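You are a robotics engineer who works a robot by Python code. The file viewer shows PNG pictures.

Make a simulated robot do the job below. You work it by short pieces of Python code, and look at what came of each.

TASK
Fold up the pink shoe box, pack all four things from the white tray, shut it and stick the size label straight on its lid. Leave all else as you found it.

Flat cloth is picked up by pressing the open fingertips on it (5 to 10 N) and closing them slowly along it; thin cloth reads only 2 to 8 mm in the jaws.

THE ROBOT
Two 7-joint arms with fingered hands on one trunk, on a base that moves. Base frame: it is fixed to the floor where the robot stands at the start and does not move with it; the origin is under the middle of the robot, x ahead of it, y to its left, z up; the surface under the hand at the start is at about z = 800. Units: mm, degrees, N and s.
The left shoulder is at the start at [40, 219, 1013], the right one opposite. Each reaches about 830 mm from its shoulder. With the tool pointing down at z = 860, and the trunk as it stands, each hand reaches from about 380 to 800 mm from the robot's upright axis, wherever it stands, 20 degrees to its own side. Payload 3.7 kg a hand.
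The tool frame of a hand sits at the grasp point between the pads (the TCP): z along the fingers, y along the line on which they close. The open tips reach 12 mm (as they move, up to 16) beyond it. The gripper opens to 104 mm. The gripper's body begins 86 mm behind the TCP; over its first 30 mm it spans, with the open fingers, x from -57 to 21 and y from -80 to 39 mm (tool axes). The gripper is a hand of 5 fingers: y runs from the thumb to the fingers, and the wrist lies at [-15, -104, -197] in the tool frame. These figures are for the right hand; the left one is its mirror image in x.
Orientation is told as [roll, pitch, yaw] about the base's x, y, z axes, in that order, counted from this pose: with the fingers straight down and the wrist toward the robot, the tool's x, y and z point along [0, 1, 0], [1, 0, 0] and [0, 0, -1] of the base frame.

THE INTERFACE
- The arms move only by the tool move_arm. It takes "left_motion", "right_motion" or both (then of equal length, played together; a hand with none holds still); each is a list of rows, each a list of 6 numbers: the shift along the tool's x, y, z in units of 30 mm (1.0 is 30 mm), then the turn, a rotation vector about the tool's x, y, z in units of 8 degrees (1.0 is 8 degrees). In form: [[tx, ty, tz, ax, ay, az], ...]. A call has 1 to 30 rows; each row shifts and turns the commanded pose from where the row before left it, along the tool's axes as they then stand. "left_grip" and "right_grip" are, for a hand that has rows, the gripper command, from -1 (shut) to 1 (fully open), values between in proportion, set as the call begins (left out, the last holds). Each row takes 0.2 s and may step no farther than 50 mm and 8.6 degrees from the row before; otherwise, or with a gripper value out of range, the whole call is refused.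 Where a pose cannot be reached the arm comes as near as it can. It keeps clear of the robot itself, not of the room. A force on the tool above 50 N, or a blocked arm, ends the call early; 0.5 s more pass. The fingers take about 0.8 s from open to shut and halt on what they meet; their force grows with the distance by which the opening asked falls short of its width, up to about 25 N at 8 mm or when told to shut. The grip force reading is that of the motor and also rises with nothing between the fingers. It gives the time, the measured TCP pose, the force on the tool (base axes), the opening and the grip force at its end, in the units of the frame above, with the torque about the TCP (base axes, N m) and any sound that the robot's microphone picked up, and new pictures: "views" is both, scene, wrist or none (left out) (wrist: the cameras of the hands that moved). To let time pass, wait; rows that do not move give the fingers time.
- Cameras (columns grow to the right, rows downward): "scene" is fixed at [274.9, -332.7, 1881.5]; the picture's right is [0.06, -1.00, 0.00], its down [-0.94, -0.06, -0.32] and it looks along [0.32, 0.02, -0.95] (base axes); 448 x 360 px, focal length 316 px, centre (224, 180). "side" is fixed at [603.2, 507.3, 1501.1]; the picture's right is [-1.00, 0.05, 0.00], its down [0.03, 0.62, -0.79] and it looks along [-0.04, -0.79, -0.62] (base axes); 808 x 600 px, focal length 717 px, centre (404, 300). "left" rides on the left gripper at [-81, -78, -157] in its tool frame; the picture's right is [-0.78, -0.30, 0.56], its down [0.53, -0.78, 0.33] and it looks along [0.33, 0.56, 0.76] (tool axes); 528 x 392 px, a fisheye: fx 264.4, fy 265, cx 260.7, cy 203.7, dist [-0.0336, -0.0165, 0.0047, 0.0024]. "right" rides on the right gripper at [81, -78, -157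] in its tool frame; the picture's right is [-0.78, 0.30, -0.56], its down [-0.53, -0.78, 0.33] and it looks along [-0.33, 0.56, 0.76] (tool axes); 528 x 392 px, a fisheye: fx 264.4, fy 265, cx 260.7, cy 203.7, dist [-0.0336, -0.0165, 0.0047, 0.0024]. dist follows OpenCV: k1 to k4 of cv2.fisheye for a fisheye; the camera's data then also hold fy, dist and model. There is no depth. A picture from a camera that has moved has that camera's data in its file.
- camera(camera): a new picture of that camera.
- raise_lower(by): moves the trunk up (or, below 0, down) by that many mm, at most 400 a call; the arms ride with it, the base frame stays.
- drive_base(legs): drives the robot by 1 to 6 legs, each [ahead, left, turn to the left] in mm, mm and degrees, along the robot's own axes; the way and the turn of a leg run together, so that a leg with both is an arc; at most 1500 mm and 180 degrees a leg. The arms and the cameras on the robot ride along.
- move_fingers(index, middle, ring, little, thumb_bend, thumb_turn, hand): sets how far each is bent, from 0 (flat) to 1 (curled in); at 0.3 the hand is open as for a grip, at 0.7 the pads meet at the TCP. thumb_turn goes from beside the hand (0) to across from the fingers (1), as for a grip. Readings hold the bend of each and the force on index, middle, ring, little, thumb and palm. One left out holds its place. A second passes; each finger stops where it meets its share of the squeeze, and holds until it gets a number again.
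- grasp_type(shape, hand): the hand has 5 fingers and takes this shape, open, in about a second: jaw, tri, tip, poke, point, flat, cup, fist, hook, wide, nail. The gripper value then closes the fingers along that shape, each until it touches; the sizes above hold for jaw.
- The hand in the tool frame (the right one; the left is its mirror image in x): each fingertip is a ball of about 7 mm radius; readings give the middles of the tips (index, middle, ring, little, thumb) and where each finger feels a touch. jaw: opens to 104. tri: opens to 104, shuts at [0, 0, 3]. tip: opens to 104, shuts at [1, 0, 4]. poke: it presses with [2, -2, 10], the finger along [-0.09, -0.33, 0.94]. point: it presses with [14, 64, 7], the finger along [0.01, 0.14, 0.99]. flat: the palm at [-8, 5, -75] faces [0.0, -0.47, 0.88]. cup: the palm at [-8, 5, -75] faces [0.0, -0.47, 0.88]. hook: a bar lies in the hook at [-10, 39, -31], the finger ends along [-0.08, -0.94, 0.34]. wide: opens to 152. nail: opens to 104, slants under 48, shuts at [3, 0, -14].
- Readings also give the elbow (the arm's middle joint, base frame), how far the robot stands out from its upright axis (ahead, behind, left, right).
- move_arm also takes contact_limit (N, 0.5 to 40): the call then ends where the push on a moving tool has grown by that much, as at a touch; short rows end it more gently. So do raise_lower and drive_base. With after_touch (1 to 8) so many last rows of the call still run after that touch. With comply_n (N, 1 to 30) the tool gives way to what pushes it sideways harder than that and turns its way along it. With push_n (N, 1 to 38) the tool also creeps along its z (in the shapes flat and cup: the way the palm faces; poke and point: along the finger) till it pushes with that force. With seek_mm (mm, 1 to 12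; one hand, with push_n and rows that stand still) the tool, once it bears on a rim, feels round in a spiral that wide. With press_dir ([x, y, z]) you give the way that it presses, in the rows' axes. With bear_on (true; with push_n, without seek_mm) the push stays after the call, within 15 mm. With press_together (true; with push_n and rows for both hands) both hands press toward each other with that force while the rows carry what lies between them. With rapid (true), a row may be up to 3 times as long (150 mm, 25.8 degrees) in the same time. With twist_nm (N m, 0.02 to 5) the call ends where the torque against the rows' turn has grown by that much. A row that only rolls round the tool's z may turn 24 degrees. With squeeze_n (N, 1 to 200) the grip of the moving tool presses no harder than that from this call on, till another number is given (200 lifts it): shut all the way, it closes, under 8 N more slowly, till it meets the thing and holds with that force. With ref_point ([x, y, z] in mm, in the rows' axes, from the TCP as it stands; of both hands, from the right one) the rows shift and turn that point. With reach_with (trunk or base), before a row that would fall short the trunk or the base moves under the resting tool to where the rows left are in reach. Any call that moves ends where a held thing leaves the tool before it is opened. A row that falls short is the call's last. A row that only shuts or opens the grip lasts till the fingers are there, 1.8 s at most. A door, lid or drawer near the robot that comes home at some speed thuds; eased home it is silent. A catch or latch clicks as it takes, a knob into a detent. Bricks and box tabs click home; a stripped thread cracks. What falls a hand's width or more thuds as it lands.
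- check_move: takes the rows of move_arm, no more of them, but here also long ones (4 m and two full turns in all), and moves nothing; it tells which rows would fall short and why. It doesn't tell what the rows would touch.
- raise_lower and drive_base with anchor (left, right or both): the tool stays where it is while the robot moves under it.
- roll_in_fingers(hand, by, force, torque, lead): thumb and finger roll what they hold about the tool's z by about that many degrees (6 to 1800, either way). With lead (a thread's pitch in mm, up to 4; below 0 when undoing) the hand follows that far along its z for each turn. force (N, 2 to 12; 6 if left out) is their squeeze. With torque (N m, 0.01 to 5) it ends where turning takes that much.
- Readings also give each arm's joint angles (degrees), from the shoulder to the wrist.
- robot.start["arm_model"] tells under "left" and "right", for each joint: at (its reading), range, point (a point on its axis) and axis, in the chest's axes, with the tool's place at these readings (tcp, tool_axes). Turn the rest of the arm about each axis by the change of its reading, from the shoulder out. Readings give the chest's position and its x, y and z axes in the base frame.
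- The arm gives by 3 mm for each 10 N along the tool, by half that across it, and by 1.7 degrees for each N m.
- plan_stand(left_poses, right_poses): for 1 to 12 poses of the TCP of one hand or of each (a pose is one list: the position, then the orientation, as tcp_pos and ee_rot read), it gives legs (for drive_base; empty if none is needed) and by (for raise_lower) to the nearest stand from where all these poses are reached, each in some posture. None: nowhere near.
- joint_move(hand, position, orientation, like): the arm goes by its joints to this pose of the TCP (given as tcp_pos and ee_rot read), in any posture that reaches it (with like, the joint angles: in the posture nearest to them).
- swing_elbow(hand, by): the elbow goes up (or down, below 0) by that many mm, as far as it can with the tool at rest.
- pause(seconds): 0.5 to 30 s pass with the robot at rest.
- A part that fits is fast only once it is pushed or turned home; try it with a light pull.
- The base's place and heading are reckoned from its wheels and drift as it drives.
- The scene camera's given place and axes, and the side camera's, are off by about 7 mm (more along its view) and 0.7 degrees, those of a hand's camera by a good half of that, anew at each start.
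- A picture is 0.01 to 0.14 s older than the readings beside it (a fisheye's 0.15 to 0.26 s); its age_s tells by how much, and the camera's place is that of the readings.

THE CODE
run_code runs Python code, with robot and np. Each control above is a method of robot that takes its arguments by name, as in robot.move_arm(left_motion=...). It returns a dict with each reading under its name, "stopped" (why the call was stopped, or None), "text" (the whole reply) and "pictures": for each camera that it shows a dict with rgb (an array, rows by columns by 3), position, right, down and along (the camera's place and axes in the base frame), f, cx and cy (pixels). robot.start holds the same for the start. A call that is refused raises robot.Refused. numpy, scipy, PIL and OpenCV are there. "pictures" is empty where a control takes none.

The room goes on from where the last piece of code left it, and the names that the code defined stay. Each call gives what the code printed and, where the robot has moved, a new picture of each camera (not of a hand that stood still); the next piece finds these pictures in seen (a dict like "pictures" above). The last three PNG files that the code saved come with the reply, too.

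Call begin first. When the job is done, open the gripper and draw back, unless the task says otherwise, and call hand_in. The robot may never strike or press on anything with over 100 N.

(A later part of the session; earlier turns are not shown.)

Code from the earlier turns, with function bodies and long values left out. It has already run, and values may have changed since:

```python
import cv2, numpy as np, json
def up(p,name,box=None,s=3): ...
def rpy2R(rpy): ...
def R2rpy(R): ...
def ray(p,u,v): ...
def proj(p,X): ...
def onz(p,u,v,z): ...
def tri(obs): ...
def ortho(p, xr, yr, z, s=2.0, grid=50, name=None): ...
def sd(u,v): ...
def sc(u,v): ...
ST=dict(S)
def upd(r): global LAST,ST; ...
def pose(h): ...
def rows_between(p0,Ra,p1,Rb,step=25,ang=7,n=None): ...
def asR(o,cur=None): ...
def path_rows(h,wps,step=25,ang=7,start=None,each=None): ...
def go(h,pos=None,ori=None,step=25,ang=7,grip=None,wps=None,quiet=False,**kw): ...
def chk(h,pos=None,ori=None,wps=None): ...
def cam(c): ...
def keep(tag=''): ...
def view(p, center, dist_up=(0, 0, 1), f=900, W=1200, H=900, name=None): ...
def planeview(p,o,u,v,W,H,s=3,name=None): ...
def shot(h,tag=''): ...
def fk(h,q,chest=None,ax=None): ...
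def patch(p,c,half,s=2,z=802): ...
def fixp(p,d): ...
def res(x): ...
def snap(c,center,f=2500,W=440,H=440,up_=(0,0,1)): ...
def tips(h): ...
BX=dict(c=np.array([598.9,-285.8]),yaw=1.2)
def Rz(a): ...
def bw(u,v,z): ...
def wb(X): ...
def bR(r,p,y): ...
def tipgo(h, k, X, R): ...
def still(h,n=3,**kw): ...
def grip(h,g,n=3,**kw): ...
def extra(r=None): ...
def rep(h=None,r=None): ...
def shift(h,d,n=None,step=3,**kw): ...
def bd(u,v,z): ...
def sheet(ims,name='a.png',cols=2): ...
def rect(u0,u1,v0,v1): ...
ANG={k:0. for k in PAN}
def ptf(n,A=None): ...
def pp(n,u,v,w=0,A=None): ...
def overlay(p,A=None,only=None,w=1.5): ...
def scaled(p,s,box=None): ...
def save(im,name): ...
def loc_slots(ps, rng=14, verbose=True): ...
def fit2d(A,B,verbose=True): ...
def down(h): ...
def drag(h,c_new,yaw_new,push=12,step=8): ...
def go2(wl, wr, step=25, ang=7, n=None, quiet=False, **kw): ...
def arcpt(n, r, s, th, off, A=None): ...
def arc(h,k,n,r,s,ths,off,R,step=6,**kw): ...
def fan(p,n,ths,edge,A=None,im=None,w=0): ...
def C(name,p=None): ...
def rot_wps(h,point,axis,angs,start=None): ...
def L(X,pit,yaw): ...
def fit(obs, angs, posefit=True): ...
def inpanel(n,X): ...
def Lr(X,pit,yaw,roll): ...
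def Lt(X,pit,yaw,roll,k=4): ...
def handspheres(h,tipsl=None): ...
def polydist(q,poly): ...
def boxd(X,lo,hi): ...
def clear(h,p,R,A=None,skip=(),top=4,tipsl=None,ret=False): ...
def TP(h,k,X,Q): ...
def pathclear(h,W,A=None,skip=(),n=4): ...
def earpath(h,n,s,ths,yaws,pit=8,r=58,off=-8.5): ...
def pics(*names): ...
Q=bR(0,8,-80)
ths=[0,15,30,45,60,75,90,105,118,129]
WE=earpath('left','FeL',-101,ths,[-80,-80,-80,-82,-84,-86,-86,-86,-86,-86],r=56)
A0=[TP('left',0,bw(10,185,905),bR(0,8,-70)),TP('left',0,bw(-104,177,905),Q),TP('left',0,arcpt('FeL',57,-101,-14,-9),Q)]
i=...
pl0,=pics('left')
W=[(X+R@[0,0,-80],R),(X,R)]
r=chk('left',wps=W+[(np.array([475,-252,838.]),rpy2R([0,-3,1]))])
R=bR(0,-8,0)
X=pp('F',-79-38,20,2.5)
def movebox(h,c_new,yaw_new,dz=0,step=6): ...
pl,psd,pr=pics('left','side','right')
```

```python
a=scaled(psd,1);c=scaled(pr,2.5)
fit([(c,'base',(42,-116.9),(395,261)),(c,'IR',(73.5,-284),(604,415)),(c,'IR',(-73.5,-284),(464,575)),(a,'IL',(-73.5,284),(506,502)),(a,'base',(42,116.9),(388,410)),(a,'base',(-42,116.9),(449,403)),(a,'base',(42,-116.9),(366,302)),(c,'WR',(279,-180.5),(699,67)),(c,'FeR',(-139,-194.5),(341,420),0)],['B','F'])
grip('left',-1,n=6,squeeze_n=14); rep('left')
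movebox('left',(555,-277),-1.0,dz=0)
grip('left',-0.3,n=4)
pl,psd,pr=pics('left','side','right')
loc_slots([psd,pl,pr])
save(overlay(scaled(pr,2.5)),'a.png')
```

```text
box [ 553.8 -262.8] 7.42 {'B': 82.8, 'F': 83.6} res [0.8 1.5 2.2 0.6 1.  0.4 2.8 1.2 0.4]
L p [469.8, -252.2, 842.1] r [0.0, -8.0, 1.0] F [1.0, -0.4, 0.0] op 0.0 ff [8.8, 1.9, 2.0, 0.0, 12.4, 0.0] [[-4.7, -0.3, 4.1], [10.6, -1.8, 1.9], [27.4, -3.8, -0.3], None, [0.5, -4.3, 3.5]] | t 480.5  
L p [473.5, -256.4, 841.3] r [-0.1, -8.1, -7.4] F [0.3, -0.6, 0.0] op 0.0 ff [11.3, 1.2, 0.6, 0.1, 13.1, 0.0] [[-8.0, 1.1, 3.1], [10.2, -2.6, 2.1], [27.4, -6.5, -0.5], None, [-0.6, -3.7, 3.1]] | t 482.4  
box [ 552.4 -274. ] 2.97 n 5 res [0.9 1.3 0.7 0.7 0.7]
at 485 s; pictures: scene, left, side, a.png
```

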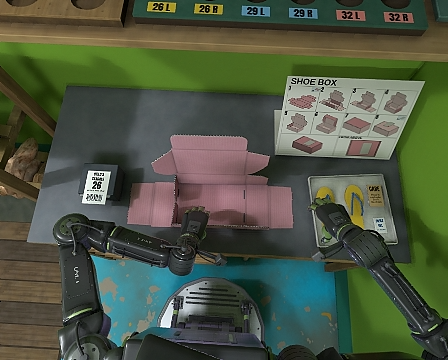

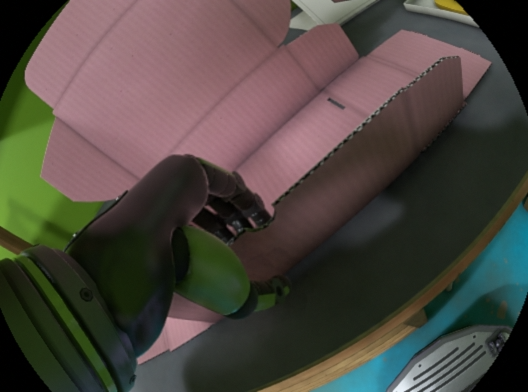

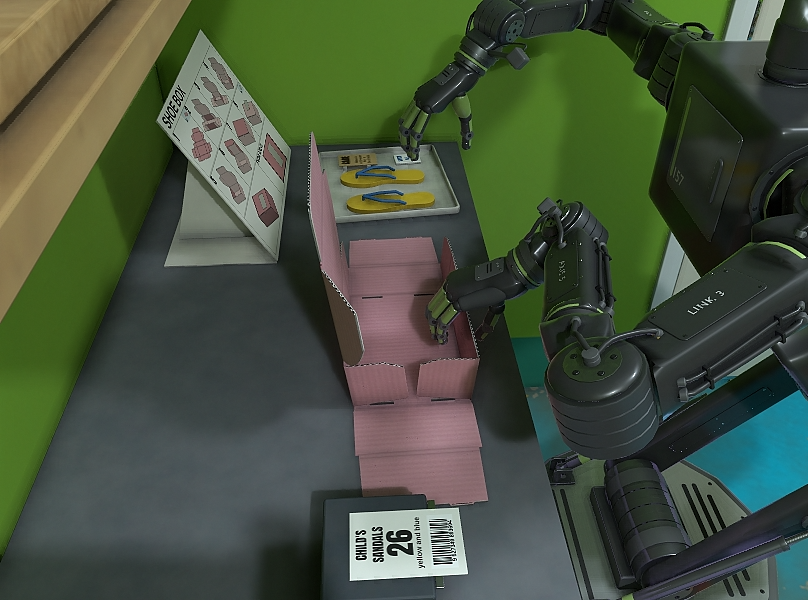

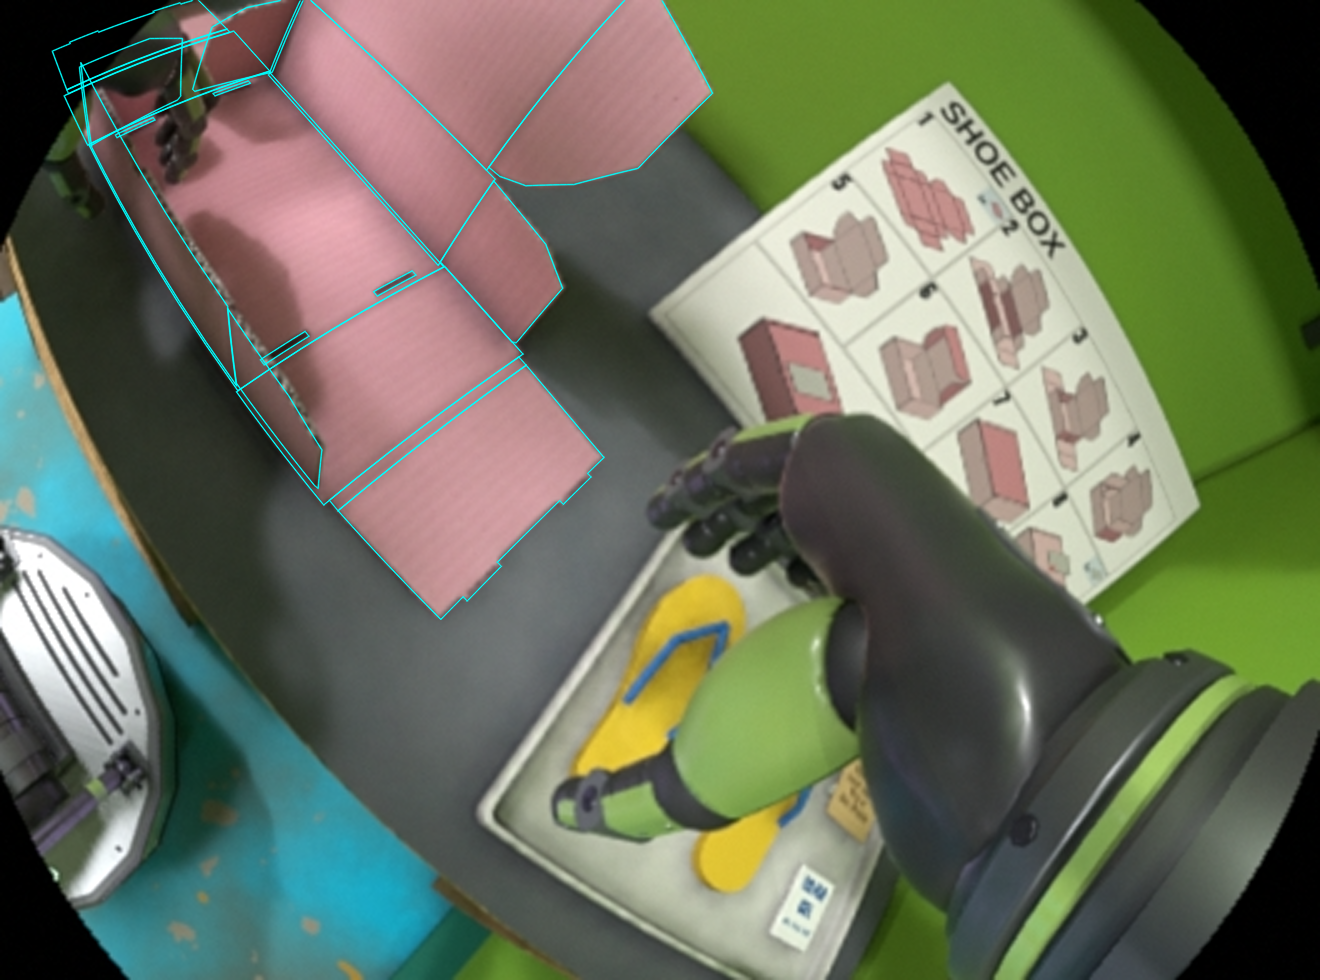

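```python
shift('left',[0,0,65],step=10)
grip('left',0.1)
def hold(h,u,v,yaw,N=20,z0=910):
    R=bR(0,0,yaw);W=[(bw(u,v,z0),R),(bw(u,v,828),R)]
    print(clear(h,bw(u,v,814),R,skip=('base',),top=6))
    go(h,wps=W,step=12,quiet=True)
    go(h,bw(u,v,808),R,step=3,contact_limit=3,quiet=True)
    still(h,7,push_n=N,bear_on=True);rep(h)
hold('left',-3,40,-35)
upd(robot.grasp_type(shape='point',hand='right')); upd(robot.move_fingers(index=0.0,hand='right')); upd(robot.pause(seconds=3))
print(ST['right_fingertips'])
pl,psd,pr=pics('left','side','right')
loc_slots([psd,pl,pr])
Q=bR(0,8,82)
A0=[TP('right',0,bw(100,-240,930),Q),TP('right',0,arcpt('BeR',80,102,-16,-9),Q),TP('right',0,arcpt('BeR',58,102,-18,-9),Q)]
ths=[0,15,30,45,60,75,90,105,118,129];WE=earpath('right','BeR',102,ths,[82,80,76,72,70,68,66,63,60,58])
pathclear('right',A0,n=1)
for t,w in zip(ths,WE):
    A=dict(ANG);A['BeR']=t;print(t,wb(w[0]+w[1]@np.array(ST['right_fingertips'][0])),clear('right',*w,A=A))
r=chk('right',wps=A0+WE)
```

```text
f0/table:3 th/table:3 f1/table:3 f2/table:7 f3/table:18 f2/B:19
L p [546.5, -234.7, 815.1] r [0.1, 0.0, -32.0] F [0.2, 0.6, 0.4] op 56.3 ff [0.2, 0.3, 0.0, 0.0, 0.2, 0.0]  | t 492.9 STOP stopped in row 6 (left hand): the force on the tool changed by as much as was asked; the c 
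L p [549.2, -236.7, 814.7] r [0.0, -0.2, -32.0] F [-1.1, 1.1, 20.2] op 57.8 ff [5.2, 1.9, 0.0, 0.0, 13.2, 0.1] [[-8.7, 38.3, 11.9], [7.7, 33.9, 11.6], None, None, [-3.2, -43.2, 10.3]] | t 494.9  
[[12.3, 97.0, -24.6], [-8.9, -7.0, -56.7], [-25.2, -10.0, -59.6], [-37.0, -10.7, -67.0], [18.3, 31.4, -27.5]]
box [ 553. -274.] 3.24 n 6 res [0.9 2.7 0.5 1.  1.8 0.9]
   f0/WR:52 f0/BeR:75 f1/WR:107
--
   f0/table:13 f0/BeR:21 th/table:24
--
   f0/BeR:11 f0/table:14 th/table:25
--
0 [  90.3 -177.5  823.3] f0/BeR:-5 f0/OR:15 f0/table:16 th/IR:24
15 [  75.1 -177.7  825.2] f0/BeR:-1 f0/OR:15 f0/table:18 f0/SR:25
30 [  60.4 -174.   827. ] f0/BeR:-1 f0/OR:17 f0/table:20 th/IR:28
45 [  47.1 -166.5  828.7] f0/BeR:-0 f0/OR:18 f0/table:21 th/IR:30
60 [  36.2 -155.9  830.1] f0/BeR:-0 f0/OR:20 f0/table:23 th/IR:31
75 [  28.5 -142.7  831. ] f0/BeR:-1 f0/OR:21 f0/table:24 f0/base:27
90 [  24.3 -128.   831.5] f0/BeR:-0 f0/OR:21 f0/base:21 f0/table:24
105 [  24.1 -112.7  831.6] f0/BeR:-0 f0/base:21 f0/OR:23 f0/table:24
118 [ 27.1 -99.8 831.2] f0/BeR:-0 f0/base:21 f0/table:24 f0/OR:29
129 [ 31.8 -89.6 830.6] f0/BeR:-1 f0/base:20 f0/table:23 th/OR:32
every row is in reach
right fingertips at the last pose, as now bent (base frame): [[588.0, -362.0, 831.0], [559.0, -459.0, 877.0], [572.0, -469.0, 881.0], [582.0, -474.0, 888.0], [551.0, -416.0, 842.0]]
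at 502 s; pictures: scene, right, left, side
```

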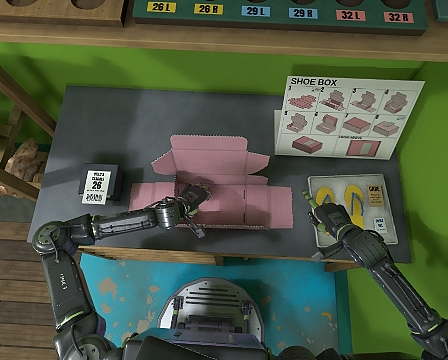

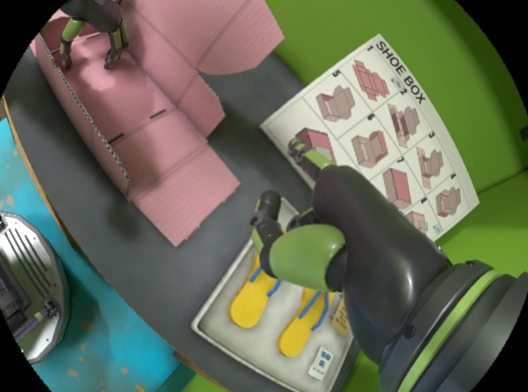

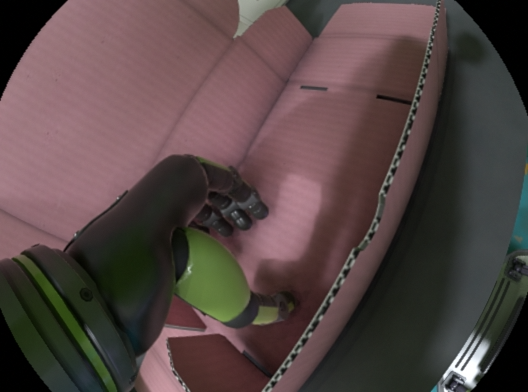

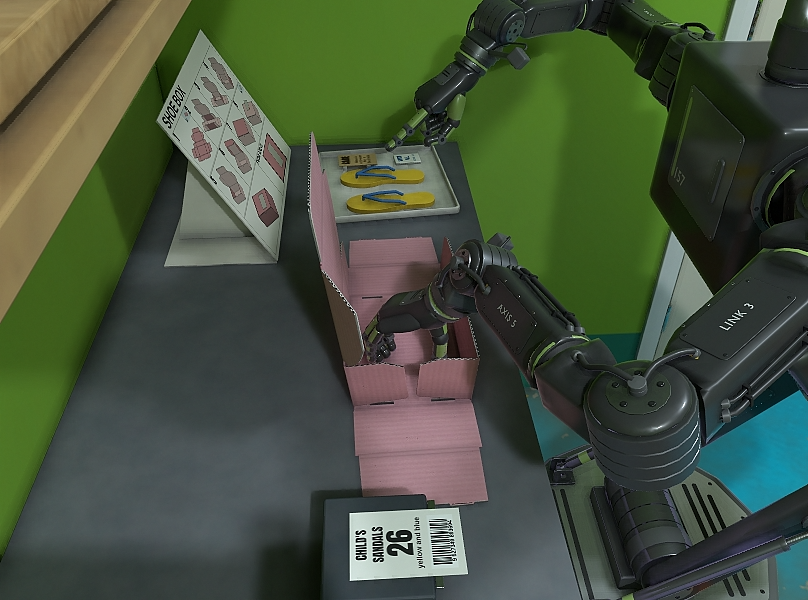

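```python
go('right',wps=A0[:1],step=15); print(ST['right_elbow'],ST['stands out'])
go('right',wps=A0[1:2],step=12); go('right',wps=A0[2:],step=6,contact_limit=3); print(ST['right_elbow'])
for i in range(0,10,2):
    r=go('right',wps=WE[i:i+2],step=5,contact_limit=5)
    if r['stopped']: break
if not r['stopped']:
    go('right',wps=earpath('right','BeR',102,[115,100,85],[60,62,64])+[TP('right',0,bw(15,-160,850),bR(0,8,64))],step=6)
    pr,pl=pics('right','left');ANG['BeR']=90
    save(overlay(scaled(pr,2.5)),'a.png');print(ST['right_elbow'])
```

```text
R p [668.3, -608.1, 918.8] r [0.0, 7.9, 85.3] F [0.3, -1.2, 0.2] op 51.6 ff [0.0, 0.0, 0.0, 0.1, 0.1, 0.1]  | t 505.6  
[379.5, -684.4, 1124.7] [653.0, 369.0, 456.0, 464.0]
R p [680.0, -561.0, 810.4] r [0.1, 7.9, 85.3] F [-0.1, -0.2, 0.1] op 51.6 ff [0.0, 0.0, 0.0, 0.0, 0.1, 0.0]  | t 508.1  
R p [674.1, -541.1, 810.1] r [0.0, 7.9, 85.3] F [0.3, -0.1, 0.4] op 51.6 ff [0.1, 0.1, 0.0, 0.0, 0.0, 0.0]  | t 509.5  
[398.7, -657.4, 1076.7]
R p [638.9, -544.9, 814.0] r [-0.1, 8.5, 82.8] F [0.7, -0.1, 0.3] op 51.0 ff [0.7, 0.0, 0.0, 0.0, 0.0, 0.0] [[19.3, 81.5, -36.4], None, None, None, None] | t 511.6  
R p [597.6, -539.4, 816.4] r [0.2, 7.7, 75.1] F [-0.2, -0.4, -0.1] op 49.1 ff [0.9, 0.1, 0.0, 0.0, 0.1, 0.0] [[18.3, 102.0, -21.9], None, None, None, None] | t 514.1  
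R p [569.5, -512.5, 821.3] r [0.0, 8.0, 71.7] F [0.8, -1.8, 0.6] op 51.8 ff [0.9, 0.0, 0.1, 0.1, 0.0, 0.0] [[19.4, 105.2, -25.5], None, None, None, None] | t 516.5  
R p [553.2, -482.6, 821.5] r [0.2, 8.2, 66.2] F [0.2, -0.3, 0.5] op 51.8 ff [0.7, 0.0, 0.0, 0.0, 0.0, 0.1] [[15.4, 104.9, -25.3], None, None, None, None] | t 518.6  
R p [553.0, -453.5, 818.9] r [-0.1, 7.6, 61.6] F [-0.3, -0.5, -1.0] op 52.0 ff [1.1, 0.1, 0.0, 0.1, 0.1, 0.0] [[10.0, 105.1, -25.1], None, None, None, None] | t 520.5  
R p [549.2, -530.2, 840.1] r [-0.4, 8.2, 66.6] F [-0.3, 0.2, -0.3] op 50.9 ff [0.1, 0.1, 0.1, 0.1, 0.0, 0.0]  | t 524.1  
[297.9, -772.9, 1103.4]
at 525 s; pictures: scene, right, side, a.png
```

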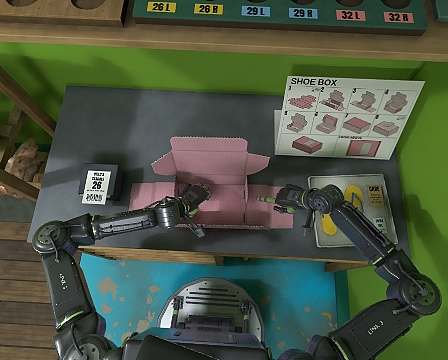

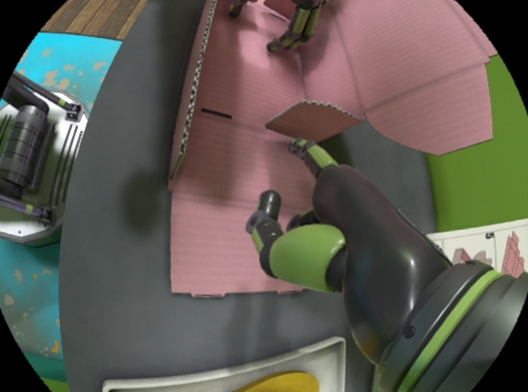

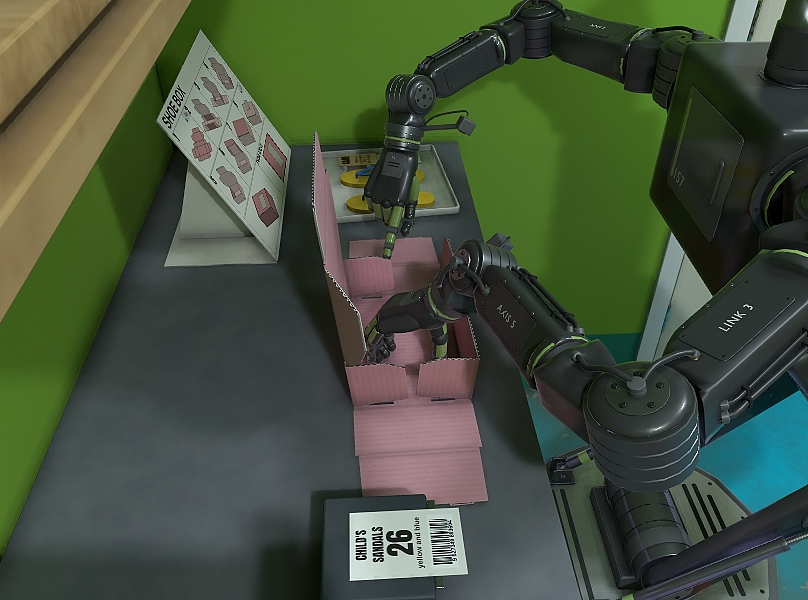

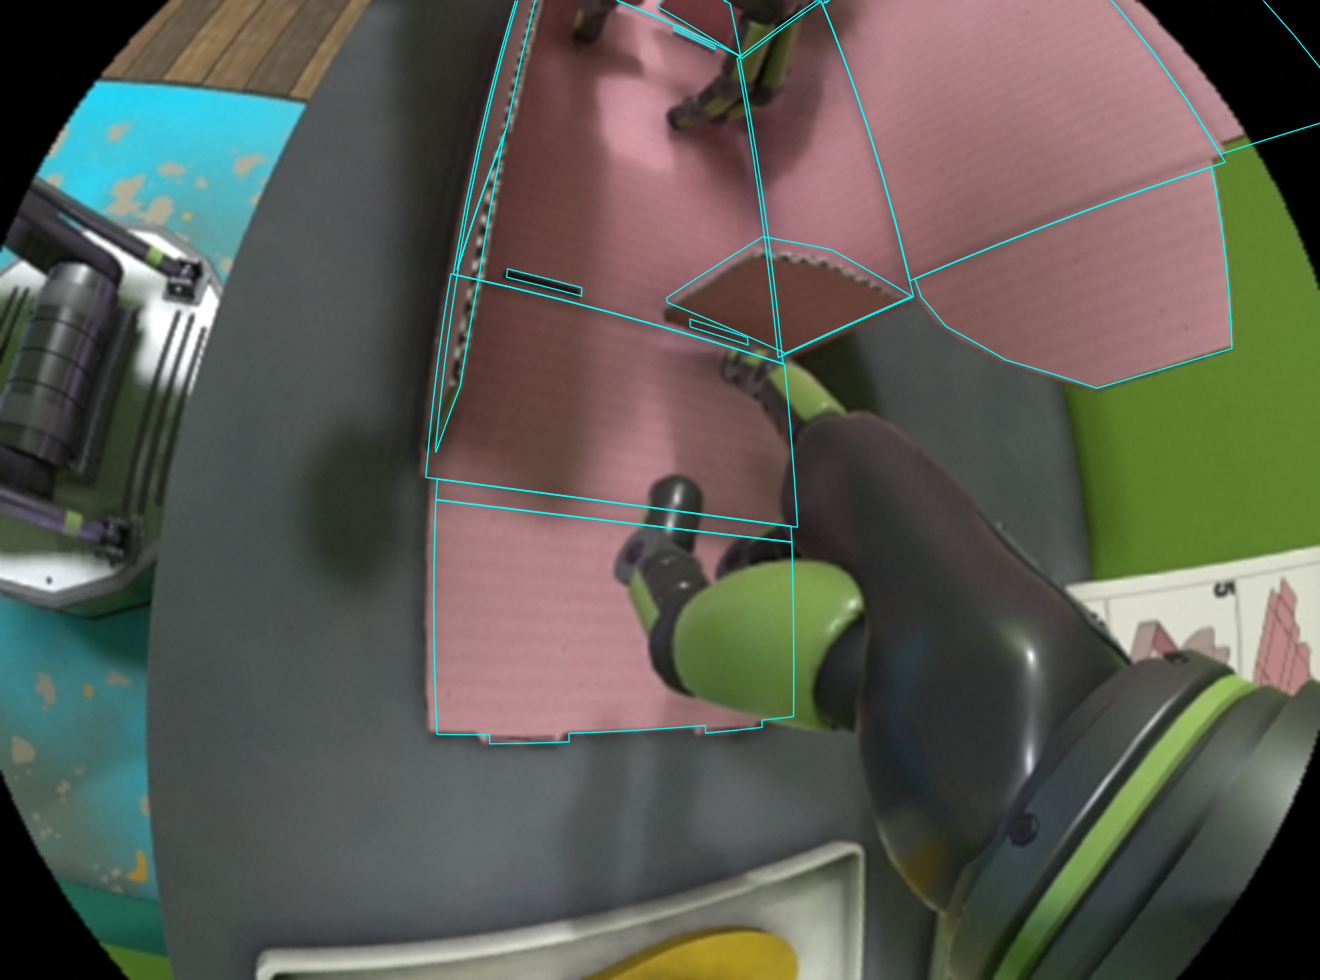

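```python
loc_slots([pr,pl,C('side')])
go('right',wps=earpath('right','BeR',102,[82,100,115,126,135],[64,62,60,58,56]),step=5,contact_limit=5)
go('right',wps=earpath('right','BeR',102,[120,105,88],[60,62,64])+[TP('right',0,bw(15,-160,850),bR(0,8,64))],step=6)
Q=bR(0,8,78)
A0=[TP('right',0,bw(10,-185,905),bR(0,8,70)),TP('right',0,bw(-106,-177,905),Q),TP('right',0,arcpt('FeR',57,-101,-14,-9),Q)]
ths=[0,15,30,45,60,75,90,105,120,133];WE=earpath('right','FeR',-101,ths,[78,78,80,82,84,85,85,85,85,85],r=56)
r=chk('right',wps=A0+WE)
go('right',wps=A0[:2],step=15);print(ST['right_elbow']); go('right',wps=A0[2:],step=6,contact_limit=3);print(ST['right_elbow'])
for i in range(0,10,2):
    r=go('right',wps=WE[i:i+2],step=5,contact_limit=5)
    if r['stopped']: break
if not r['stopped']:
    go('right',wps=earpath('right','FeR',-101,[115,100,85],[85]*3,r=56)+[TP('right',0,bw(-10,-150,900),bR(0,8,80))],step=6)
    pr,pl,psd=pics('right','left','side');ANG['FeR']=90;loc_slots([pr,pl,psd])
    save(overlay(scaled(pr,2.5)),'a.png');save(overlay(scaled(pl,2.5)),'b.png')
```

```text
box [ 552.4 -273.5] 3.0 n 6 res [1.7 1.7 2.4 0.9 1.5 0.9]
R p [550.9, -448.1, 819.5] r [0.0, 7.8, 59.4] F [-1.6, 1.3, -0.2] op 50.0 ff [1.1, 0.1, 0.0, 0.0, 0.1, 0.0] [[6.7, 102.8, -22.7], None, None, None, None] | t 529.5  
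R p [548.6, -523.1, 841.3] r [0.1, 8.0, 66.6] F [0.5, 0.3, 0.1] op 47.0 ff [0.0, 0.0, 0.0, 0.0, 0.0, 0.0]  | t 533.5  
every row is in reach
right fingertips at the last pose, as now bent (base frame): [[521.0, -364.0, 828.0], [538.0, -458.0, 879.0], [554.0, -461.0, 883.0], [566.0, -461.0, 890.0], [512.0, -423.0, 844.0]]
R p [450.6, -552.9, 899.3] r [0.0, 8.2, 81.2] F [0.0, -0.4, 0.4] op 47.5 ff [0.0, 0.0, 0.0, 0.1, 0.0, 0.1]  | t 536.4  
[223.5, -809.4, 1120.1]
R p [455.5, -545.8, 812.9] r [0.1, 8.2, 81.1] F [-0.4, 0.0, 0.5] op 46.8 ff [0.0, 0.0, 0.0, 0.0, 0.0, 0.0]  | t 540.2  
[237.7, -799.9, 1095.4]
R p [481.8, -545.8, 818.3] r [0.2, 7.5, 81.2] F [-1.0, -0.2, -0.6] op 49.0 ff [1.1, 0.1, 0.0, 0.0, 0.0, 0.1] [[7.0, 101.1, -21.7], None, None, None, None] | t 541.9  
R p [517.5, -535.8, 822.1] r [0.0, 8.4, 85.1] F [-1.8, -0.8, -0.6] op 49.0 ff [1.4, 0.0, 0.0, 0.0, 0.1, 0.0] [[12.5, 102.9, -22.5], None, None, None, None] | t 544.1  
R p [538.9, -511.4, 821.7] r [-0.4, 7.6, 87.8] F [0.9, -0.5, -0.5] op 51.4 ff [0.8, 0.0, 0.1, 0.0, 0.0, 0.0] [[8.6, 103.9, -25.3], None, None, None, None] | t 546.3  
R p [540.9, -483.3, 823.6] r [0.1, 8.1, 87.7] F [-1.0, -0.7, -1.4] op 51.4 ff [0.9, 0.0, 0.0, 0.0, 0.0, 0.1] [[16.5, 104.8, -25.4], None, None, None, None] | t 548.1  
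R p [530.8, -453.7, 823.4] r [0.2, 7.9, 88.1] F [0.6, -0.4, 0.5] op 52.2 ff [1.2, 0.0, 0.0, 0.0, 0.0, 0.0] [[16.2, 105.3, -26.5], None, None, None, None] | t 550.1  
R p [550.8, -527.3, 888.4] r [-0.3, 8.1, 83.1] F [0.1, 0.3, -0.4] op 47.3 ff [0.0, 0.0, 0.0, 0.0, 0.0, 0.0]  | t 555.5  
box [ 552.2 -273.5] 2.94 n 3 res [1.5 1.1 0.8]
at 556 s; pictures: scene, right, side, a.png, b.png
```

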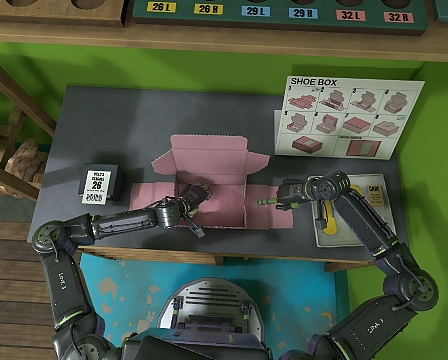

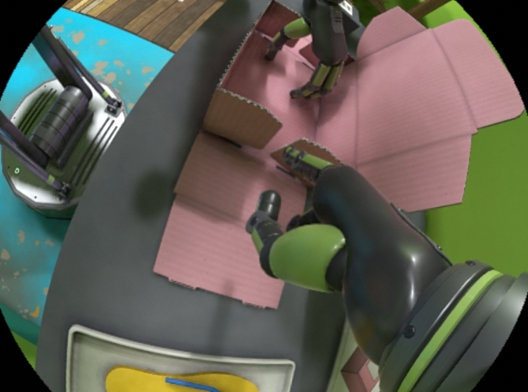

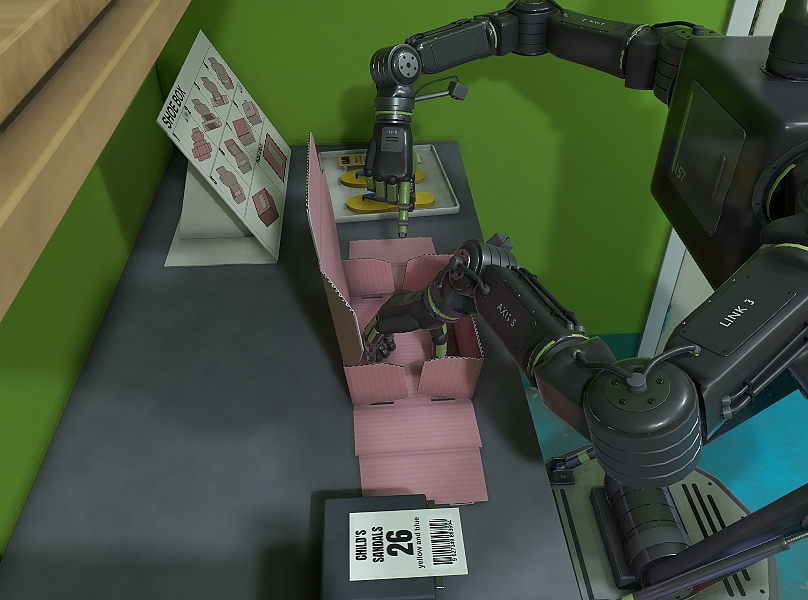

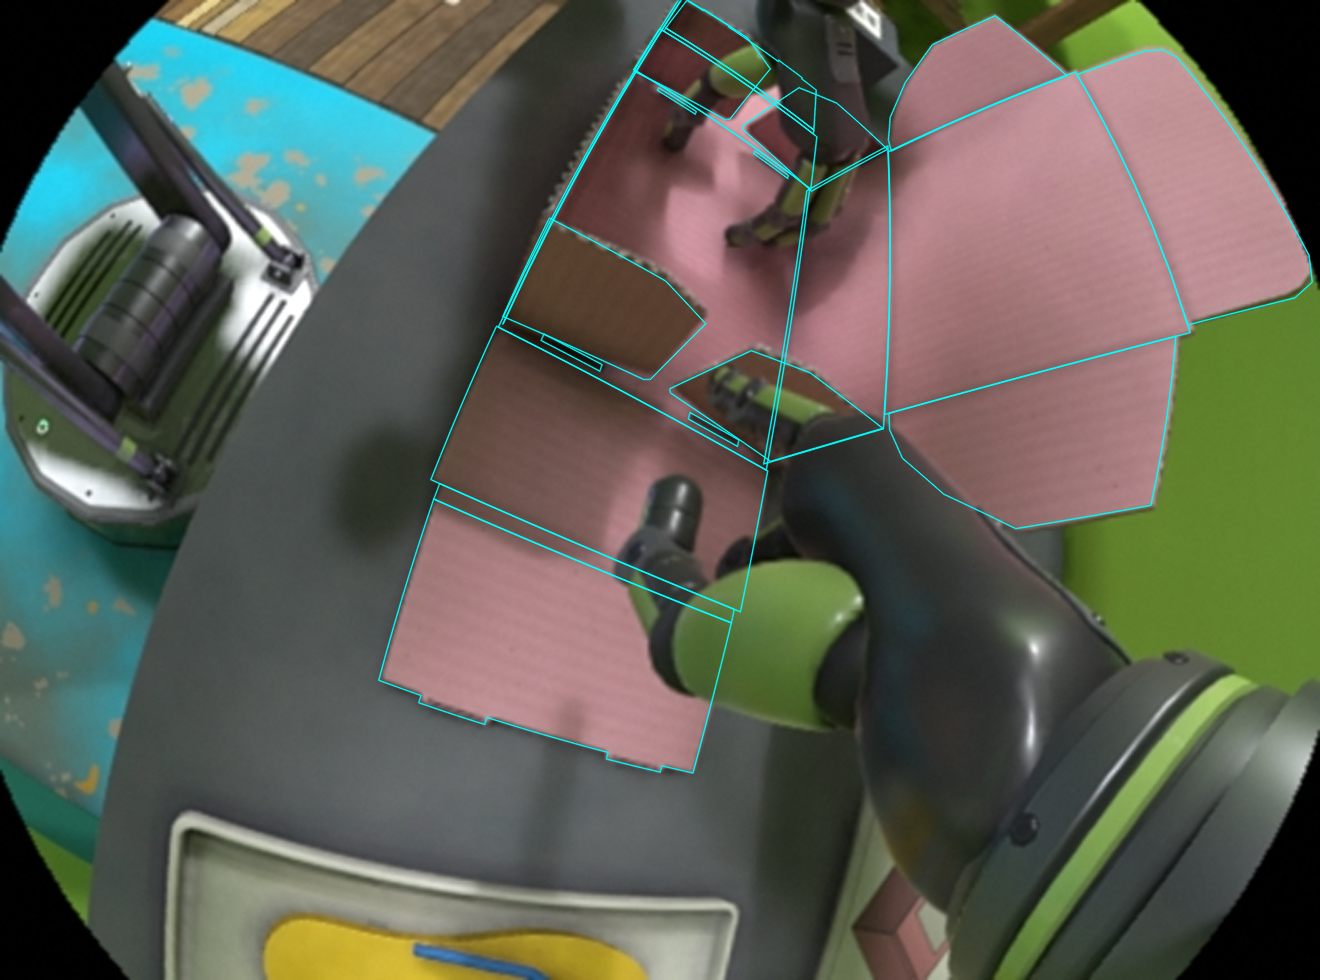

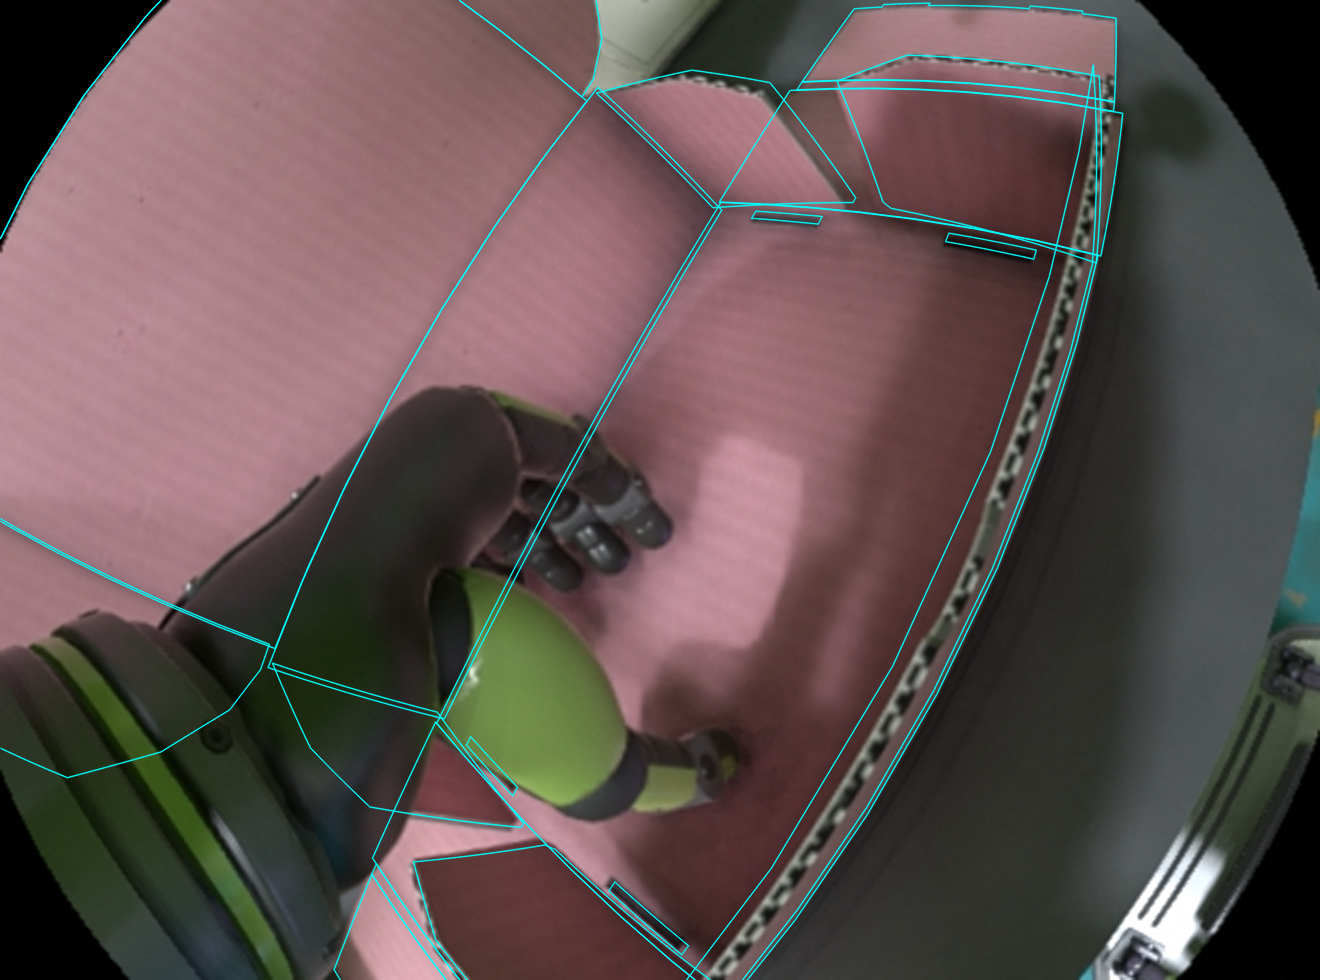

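```python
ANG.update(F=79.5,B=82,BeR=94,FeR=92)
go('right',wps=[TP('right',0,bw(-20,-190,950),bR(0,0,82))],step=15)
def thumbhook(h):
    upd(robot.grasp_type(shape='nail',hand=h)); grip(h,-0.15)
    upd(robot.move_fingers(index=0.05,middle=0.05,ring=0.05,little=0.05,hand=h)); upd(robot.pause(seconds=6))
    print(ST[h+'_fingertips'],ST[h+'_bend'])
thumbhook('right')
Q=bR(0,-14,85)
W=[TP('right',4,bw(-42,-302,880),Q),TP('right',4,bw(-42,-302,825),Q)]
print(clear('right',*TP('right',4,bw(-42,-302,810),Q),top=6))
chk('right',wps=W+[TP('right',4,arcpt('OR',148,-42,t,-10),Q) for t in (5,25,50,70)])
shift('left',[0,0,100],step=12); grip('left',-0.2)
R=bR(0,-8,-8);X=pp('F',-79-45,10,3)
go('left',wps=[(X+R@[0,0,-80],R),(X,R)],step=15)
grip('left',-1,n=6,squeeze_n=12); rep('left')
pr,psd=pics('right','side'); loc_slots([pr,psd,C('left')])
```

```text
R p [545.0, -557.9, 929.8] r [-0.1, 0.0, 84.6] F [-0.4, -0.6, -0.6] op 47.1 ff [0.0, 0.1, 0.0, 0.0, 0.0, 0.0]  | t 557.3  
[[10.4, 83.1, -13.4], [-9.6, 75.9, -4.2], [-29.9, 67.1, -9.0], [-46.1, 50.4, -24.0], [1.4, -30.1, -15.0]] [0.12, 0.2, 0.25, 0.39, 0.4, 1.0]
th/table:2 th/tray:5 th/IR:8 f1/OR:15 f1/SR:15 f1/IR:17
every row is in reach
right fingertips at the last pose, as now bent (base frame): [[514.0, -345.0, 965.0], [534.0, -351.0, 954.0], [554.0, -362.0, 956.0], [569.0, -381.0, 966.0], [518.0, -456.0, 938.0]]
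L p [466.9, -270.2, 847.1] r [0.0, -8.3, -4.9] F [0.6, 0.1, 0.1] op 42.1 ff [0.0, 0.0, 0.0, 0.0, 0.0, 0.0]  | t 573.5  
L p [466.9, -270.1, 846.8] r [-0.1, -8.3, -4.9] F [0.3, 0.0, -0.3] op 0.0 ff [6.6, 2.2, 1.4, 0.0, 9.9, 0.0] [[-6.2, 0.6, 3.9], [9.4, -3.2, 3.3], [26.8, -5.1, 0.4], None, [-0.2, -4.5, 3.5]] | t 576.2  
too few [[ 42.  116.9]]
at 577 s; pictures: scene, right, left, side
```

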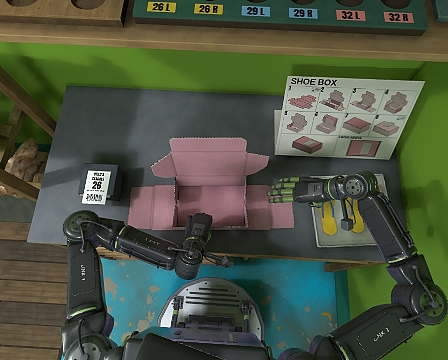

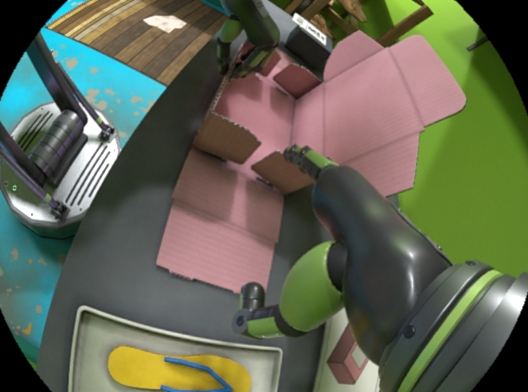

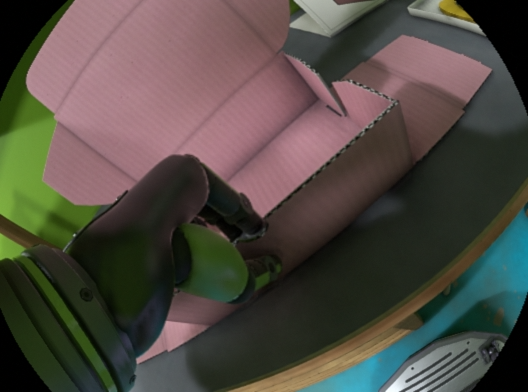

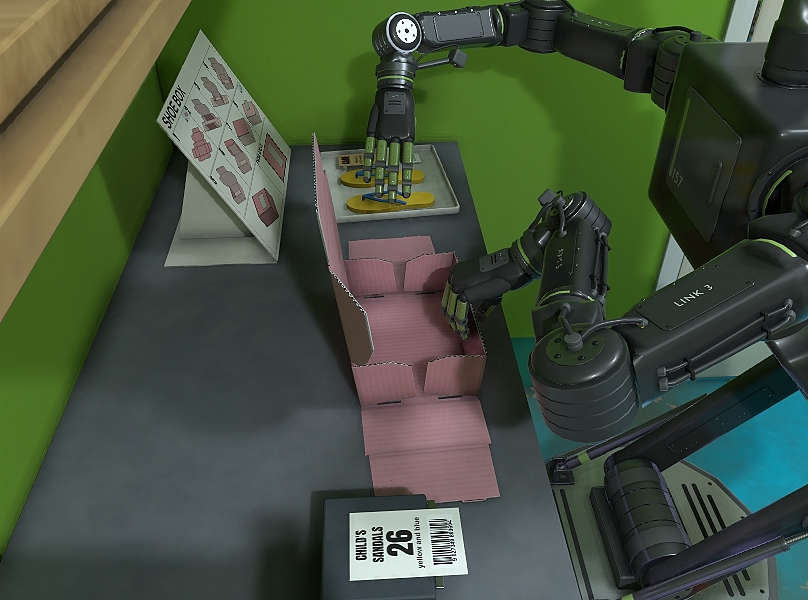

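```python
upd(robot.pause(seconds=5));print(ST['right_fingertips'])
pl,pr,psd=pics('left','right','side')
fit([(psd,'IL',(-73.5,284),(499,496)),(psd,'base',(42,116.9),(390,403)),(psd,'base',(-42,116.9),(450,398)),(psd,'base',(42,-116.9),(372,298)),(pr,'IR',(-73.5,-284),(156,265)),(pl,'IR',(73.5,-284),(403,35)),(pl,'IR',(-73.5,-284),(491,70))],[])
Q=bR(0,-14,83)
go('right',wps=[TP('right',4,bw(-42,-302,880),Q),TP('right',4,bw(-42,-302,825),Q)],step=12)
go('right',wps=[TP('right',4,bw(-42,-302,805),Q)],step=3,contact_limit=2); print(wb(tips('right')))
shift('right',[0,0,2.5])
G0=pose('left')
go('left',wps=rot_wps('left',bw(80.5,0,800),bd(0,1,0),[4,9,14]),step=5)
pr,psd=pics('right','side')
save(scaled(pr,2.5)['rgb'],'a.png')
```

```text
[[10.6, 91.6, -18.8], [-11.8, 99.7, -12.6], [-32.4, 91.7, -18.2], [-52.2, 73.4, -32.4], [1.4, -30.1, -15.0]]
box [ 546.7 -274.8] 4.76 {} res [2.2 2.4 0.8 1.2 1.4 2.9 1.6]
R p [531.0, -547.8, 817.4] r [0.0, -13.9, 87.7] F [0.2, 0.2, -0.6] op 106.6 ff [0.0, 0.1, 0.0, 0.0, 0.0, 0.0]  | t 585.3  
R p [531.2, -546.2, 800.5] r [0.0, -13.8, 87.7] F [-0.5, -0.4, 0.7] op 106.5 ff [0.1, 0.1, 0.0, 0.0, 1.2, 0.1] [None, None, None, None, [-1.9, -32.7, -6.7]] | t 587.4 STOP stopped in row 7 (right hand): the force on the tool changed by as much as was asked; the  
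[[ -38.1 -184.1  840.6]
 [ -14.8 -177.6  836.5]
 [   4.6 -189.1  840. ]
 [  21.6 -212.6  849.5]
 [ -43.4 -301.6  807.9]]
L p [483.3, -266.9, 883.3] r [-2.4, 5.3, -5.1] F [0.6, 0.3, -0.3] op 0.0 ff [6.2, 2.8, 1.8, 0.1, 10.7, 0.0] [[-7.1, -1.1, 3.6], [10.2, -3.4, 2.0], [26.7, -6.3, 0.7], None, [1.3, -4.7, 3.3]] | t 590.2
at 591 s; pictures: scene, right, left, side, a.png
```

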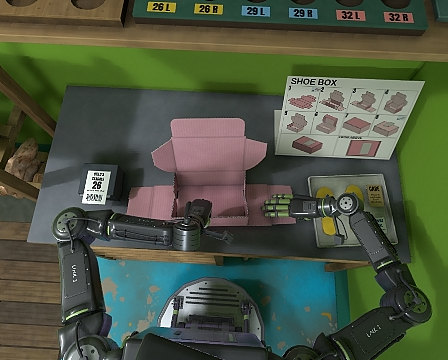

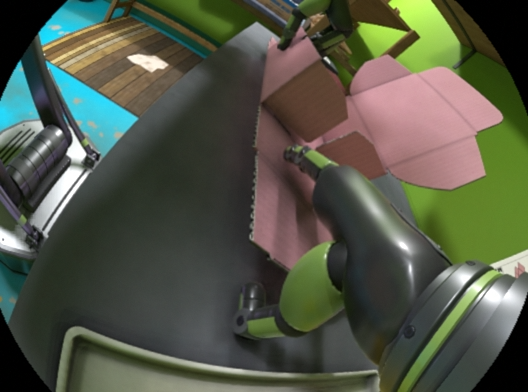

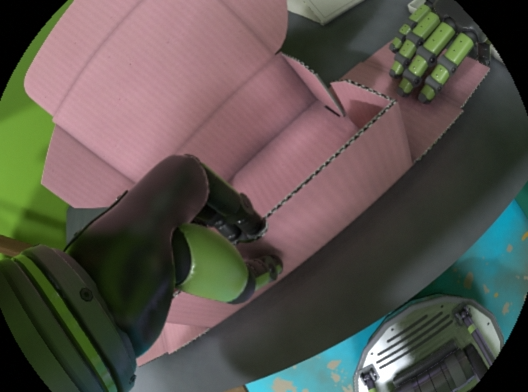

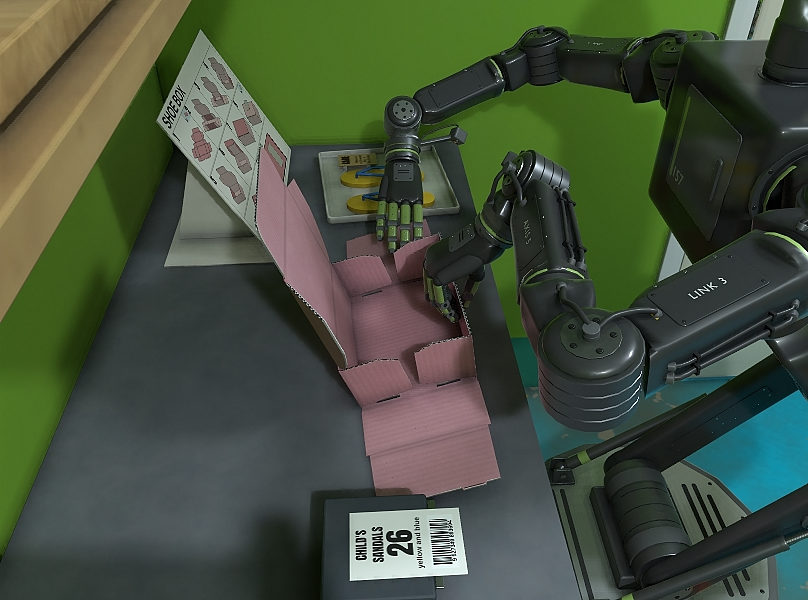

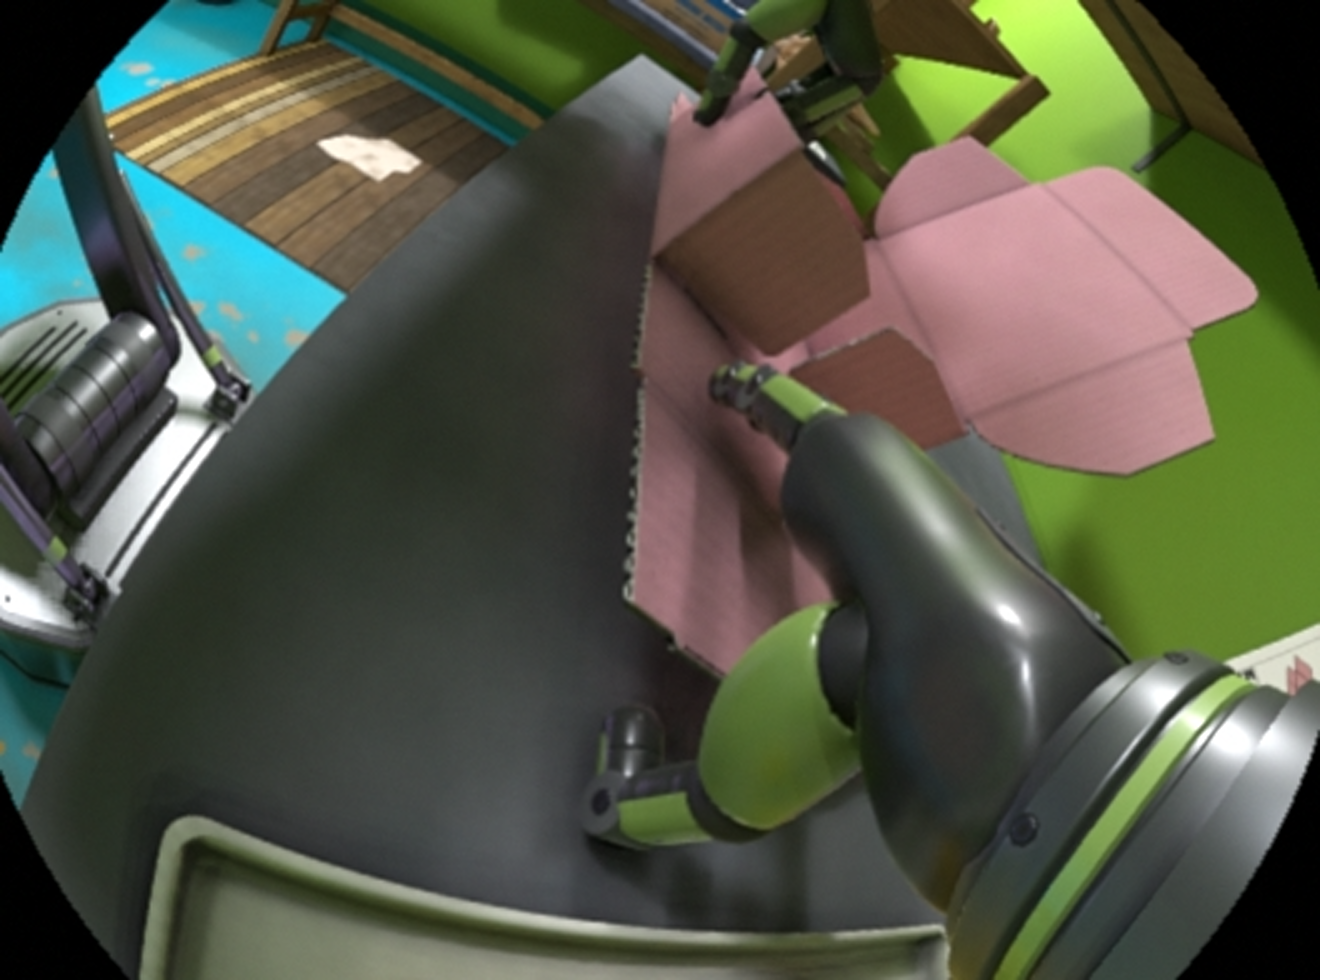

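```python
r=shift('right',bd(0,28,0),step=3,contact_limit=3); rep('right'); print(wb(tips('right')[4]))
go('left',wps=rot_wps('left',bw(80.5,0,800),bd(0,1,0),[9,4,0.3],start=G0),step=5); rep('right')
grip('left',-0.3,n=4); rep()
shift('left',[0,0,60],step=10); grip('left',0.1)
hold('left',-3,40,-35)
pl,pr,psd=pics('left','right','side'); loc_slots([pl,pr,psd]); rep('right'); print(wb(tips('right')[4]))
ANG.update(OR=6)
save(overlay(scaled(pr,2.5)),'a.png')
```

```text
R p [531.1, -517.1, 802.2] r [0.0, -13.9, 87.6] F [0.3, 0.1, 0.5] op 106.5 ff [0.0, 0.0, 0.0, 0.0, 0.5, 0.0] [None, None, None, None, [-2.2, -38.1, -39.2]] | t 593.0  
[ -41.2 -272.6  809.5]
L p [466.3, -268.5, 847.4] r [-0.2, -7.8, -4.8] F [0.1, 0.2, -0.3] op 0.0 ff [6.6, 2.8, 0.4, 0.1, 9.3, 0.0] [[-6.5, -0.3, 3.6], [9.9, -2.2, 3.0], [26.4, -5.8, -1.5], None, [0.9, -4.2, 2.7]] | t 595.3  
R p [530.6, -517.2, 802.3] r [0.0, -14.1, 87.7] F [0.7, -0.6, 0.2] op 106.7 ff [0.1, 0.0, 0.0, 0.0, 0.5, 0.1] [None, None, None, None, [2.2, -27.3, -22.1]] | t 595.3  
L p [466.2, -268.4, 847.4] r [-0.1, -7.7, -4.8] F [0.5, 0.4, -0.6] op 36.7 ff [0.0, 0.0, 0.0, 0.1, 0.1, 0.0]  | R p [530.6, -517.2, 802.3] r [0.0, -14.1, 87.7] F [-0.1, -0.3, 0.2] op 106.7 ff [0.0, 0.0, 0.1, 0.1, 0.4, 0.1] [None, None, None, None, [2.4, -26.7, -21.5]] | t 597.3  
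f0/table:2 f1/table:3 th/table:3 f2/table:6 f3/table:19 f2/B:19
L p [541.3, -235.3, 815.3] r [-0.2, 0.0, -30.4] F [-0.1, 0.6, 1.1] op 57.0 ff [0.4, 0.3, 0.0, 0.0, 0.1, 0.1]  | t 605.3 STOP stopped in row 7 (left hand): the force on the tool changed by as much as was asked; the c 
L p [542.5, -237.5, 814.2] r [-0.3, -0.1, -30.6] F [-0.3, 0.3, 19.6] op 58.1 ff [0.3, 6.6, 0.0, 0.1, 12.9, 0.0] [[-10.4, 37.2, 11.9], [8.9, 34.6, 11.4], None, None, [-2.8, -42.1, 12.0]] | t 607.2  
box [ 546.9 -273.5] 6.52 n 4 res [0.3 1.2 1.2 0.3]
R p [529.7, -517.7, 803.1] r [-0.1, -14.1, 87.7] F [0.3, 0.5, -0.3] op 106.7 ff [0.0, 0.0, 0.1, 0.0, 0.3, 0.1] [None, None, None, None, [1.9, -27.3, -21.8]] | t 607.7  
[ -50.8 -272.8  810.4]
at 608 s; pictures: scene, right, left, side, a.png
```

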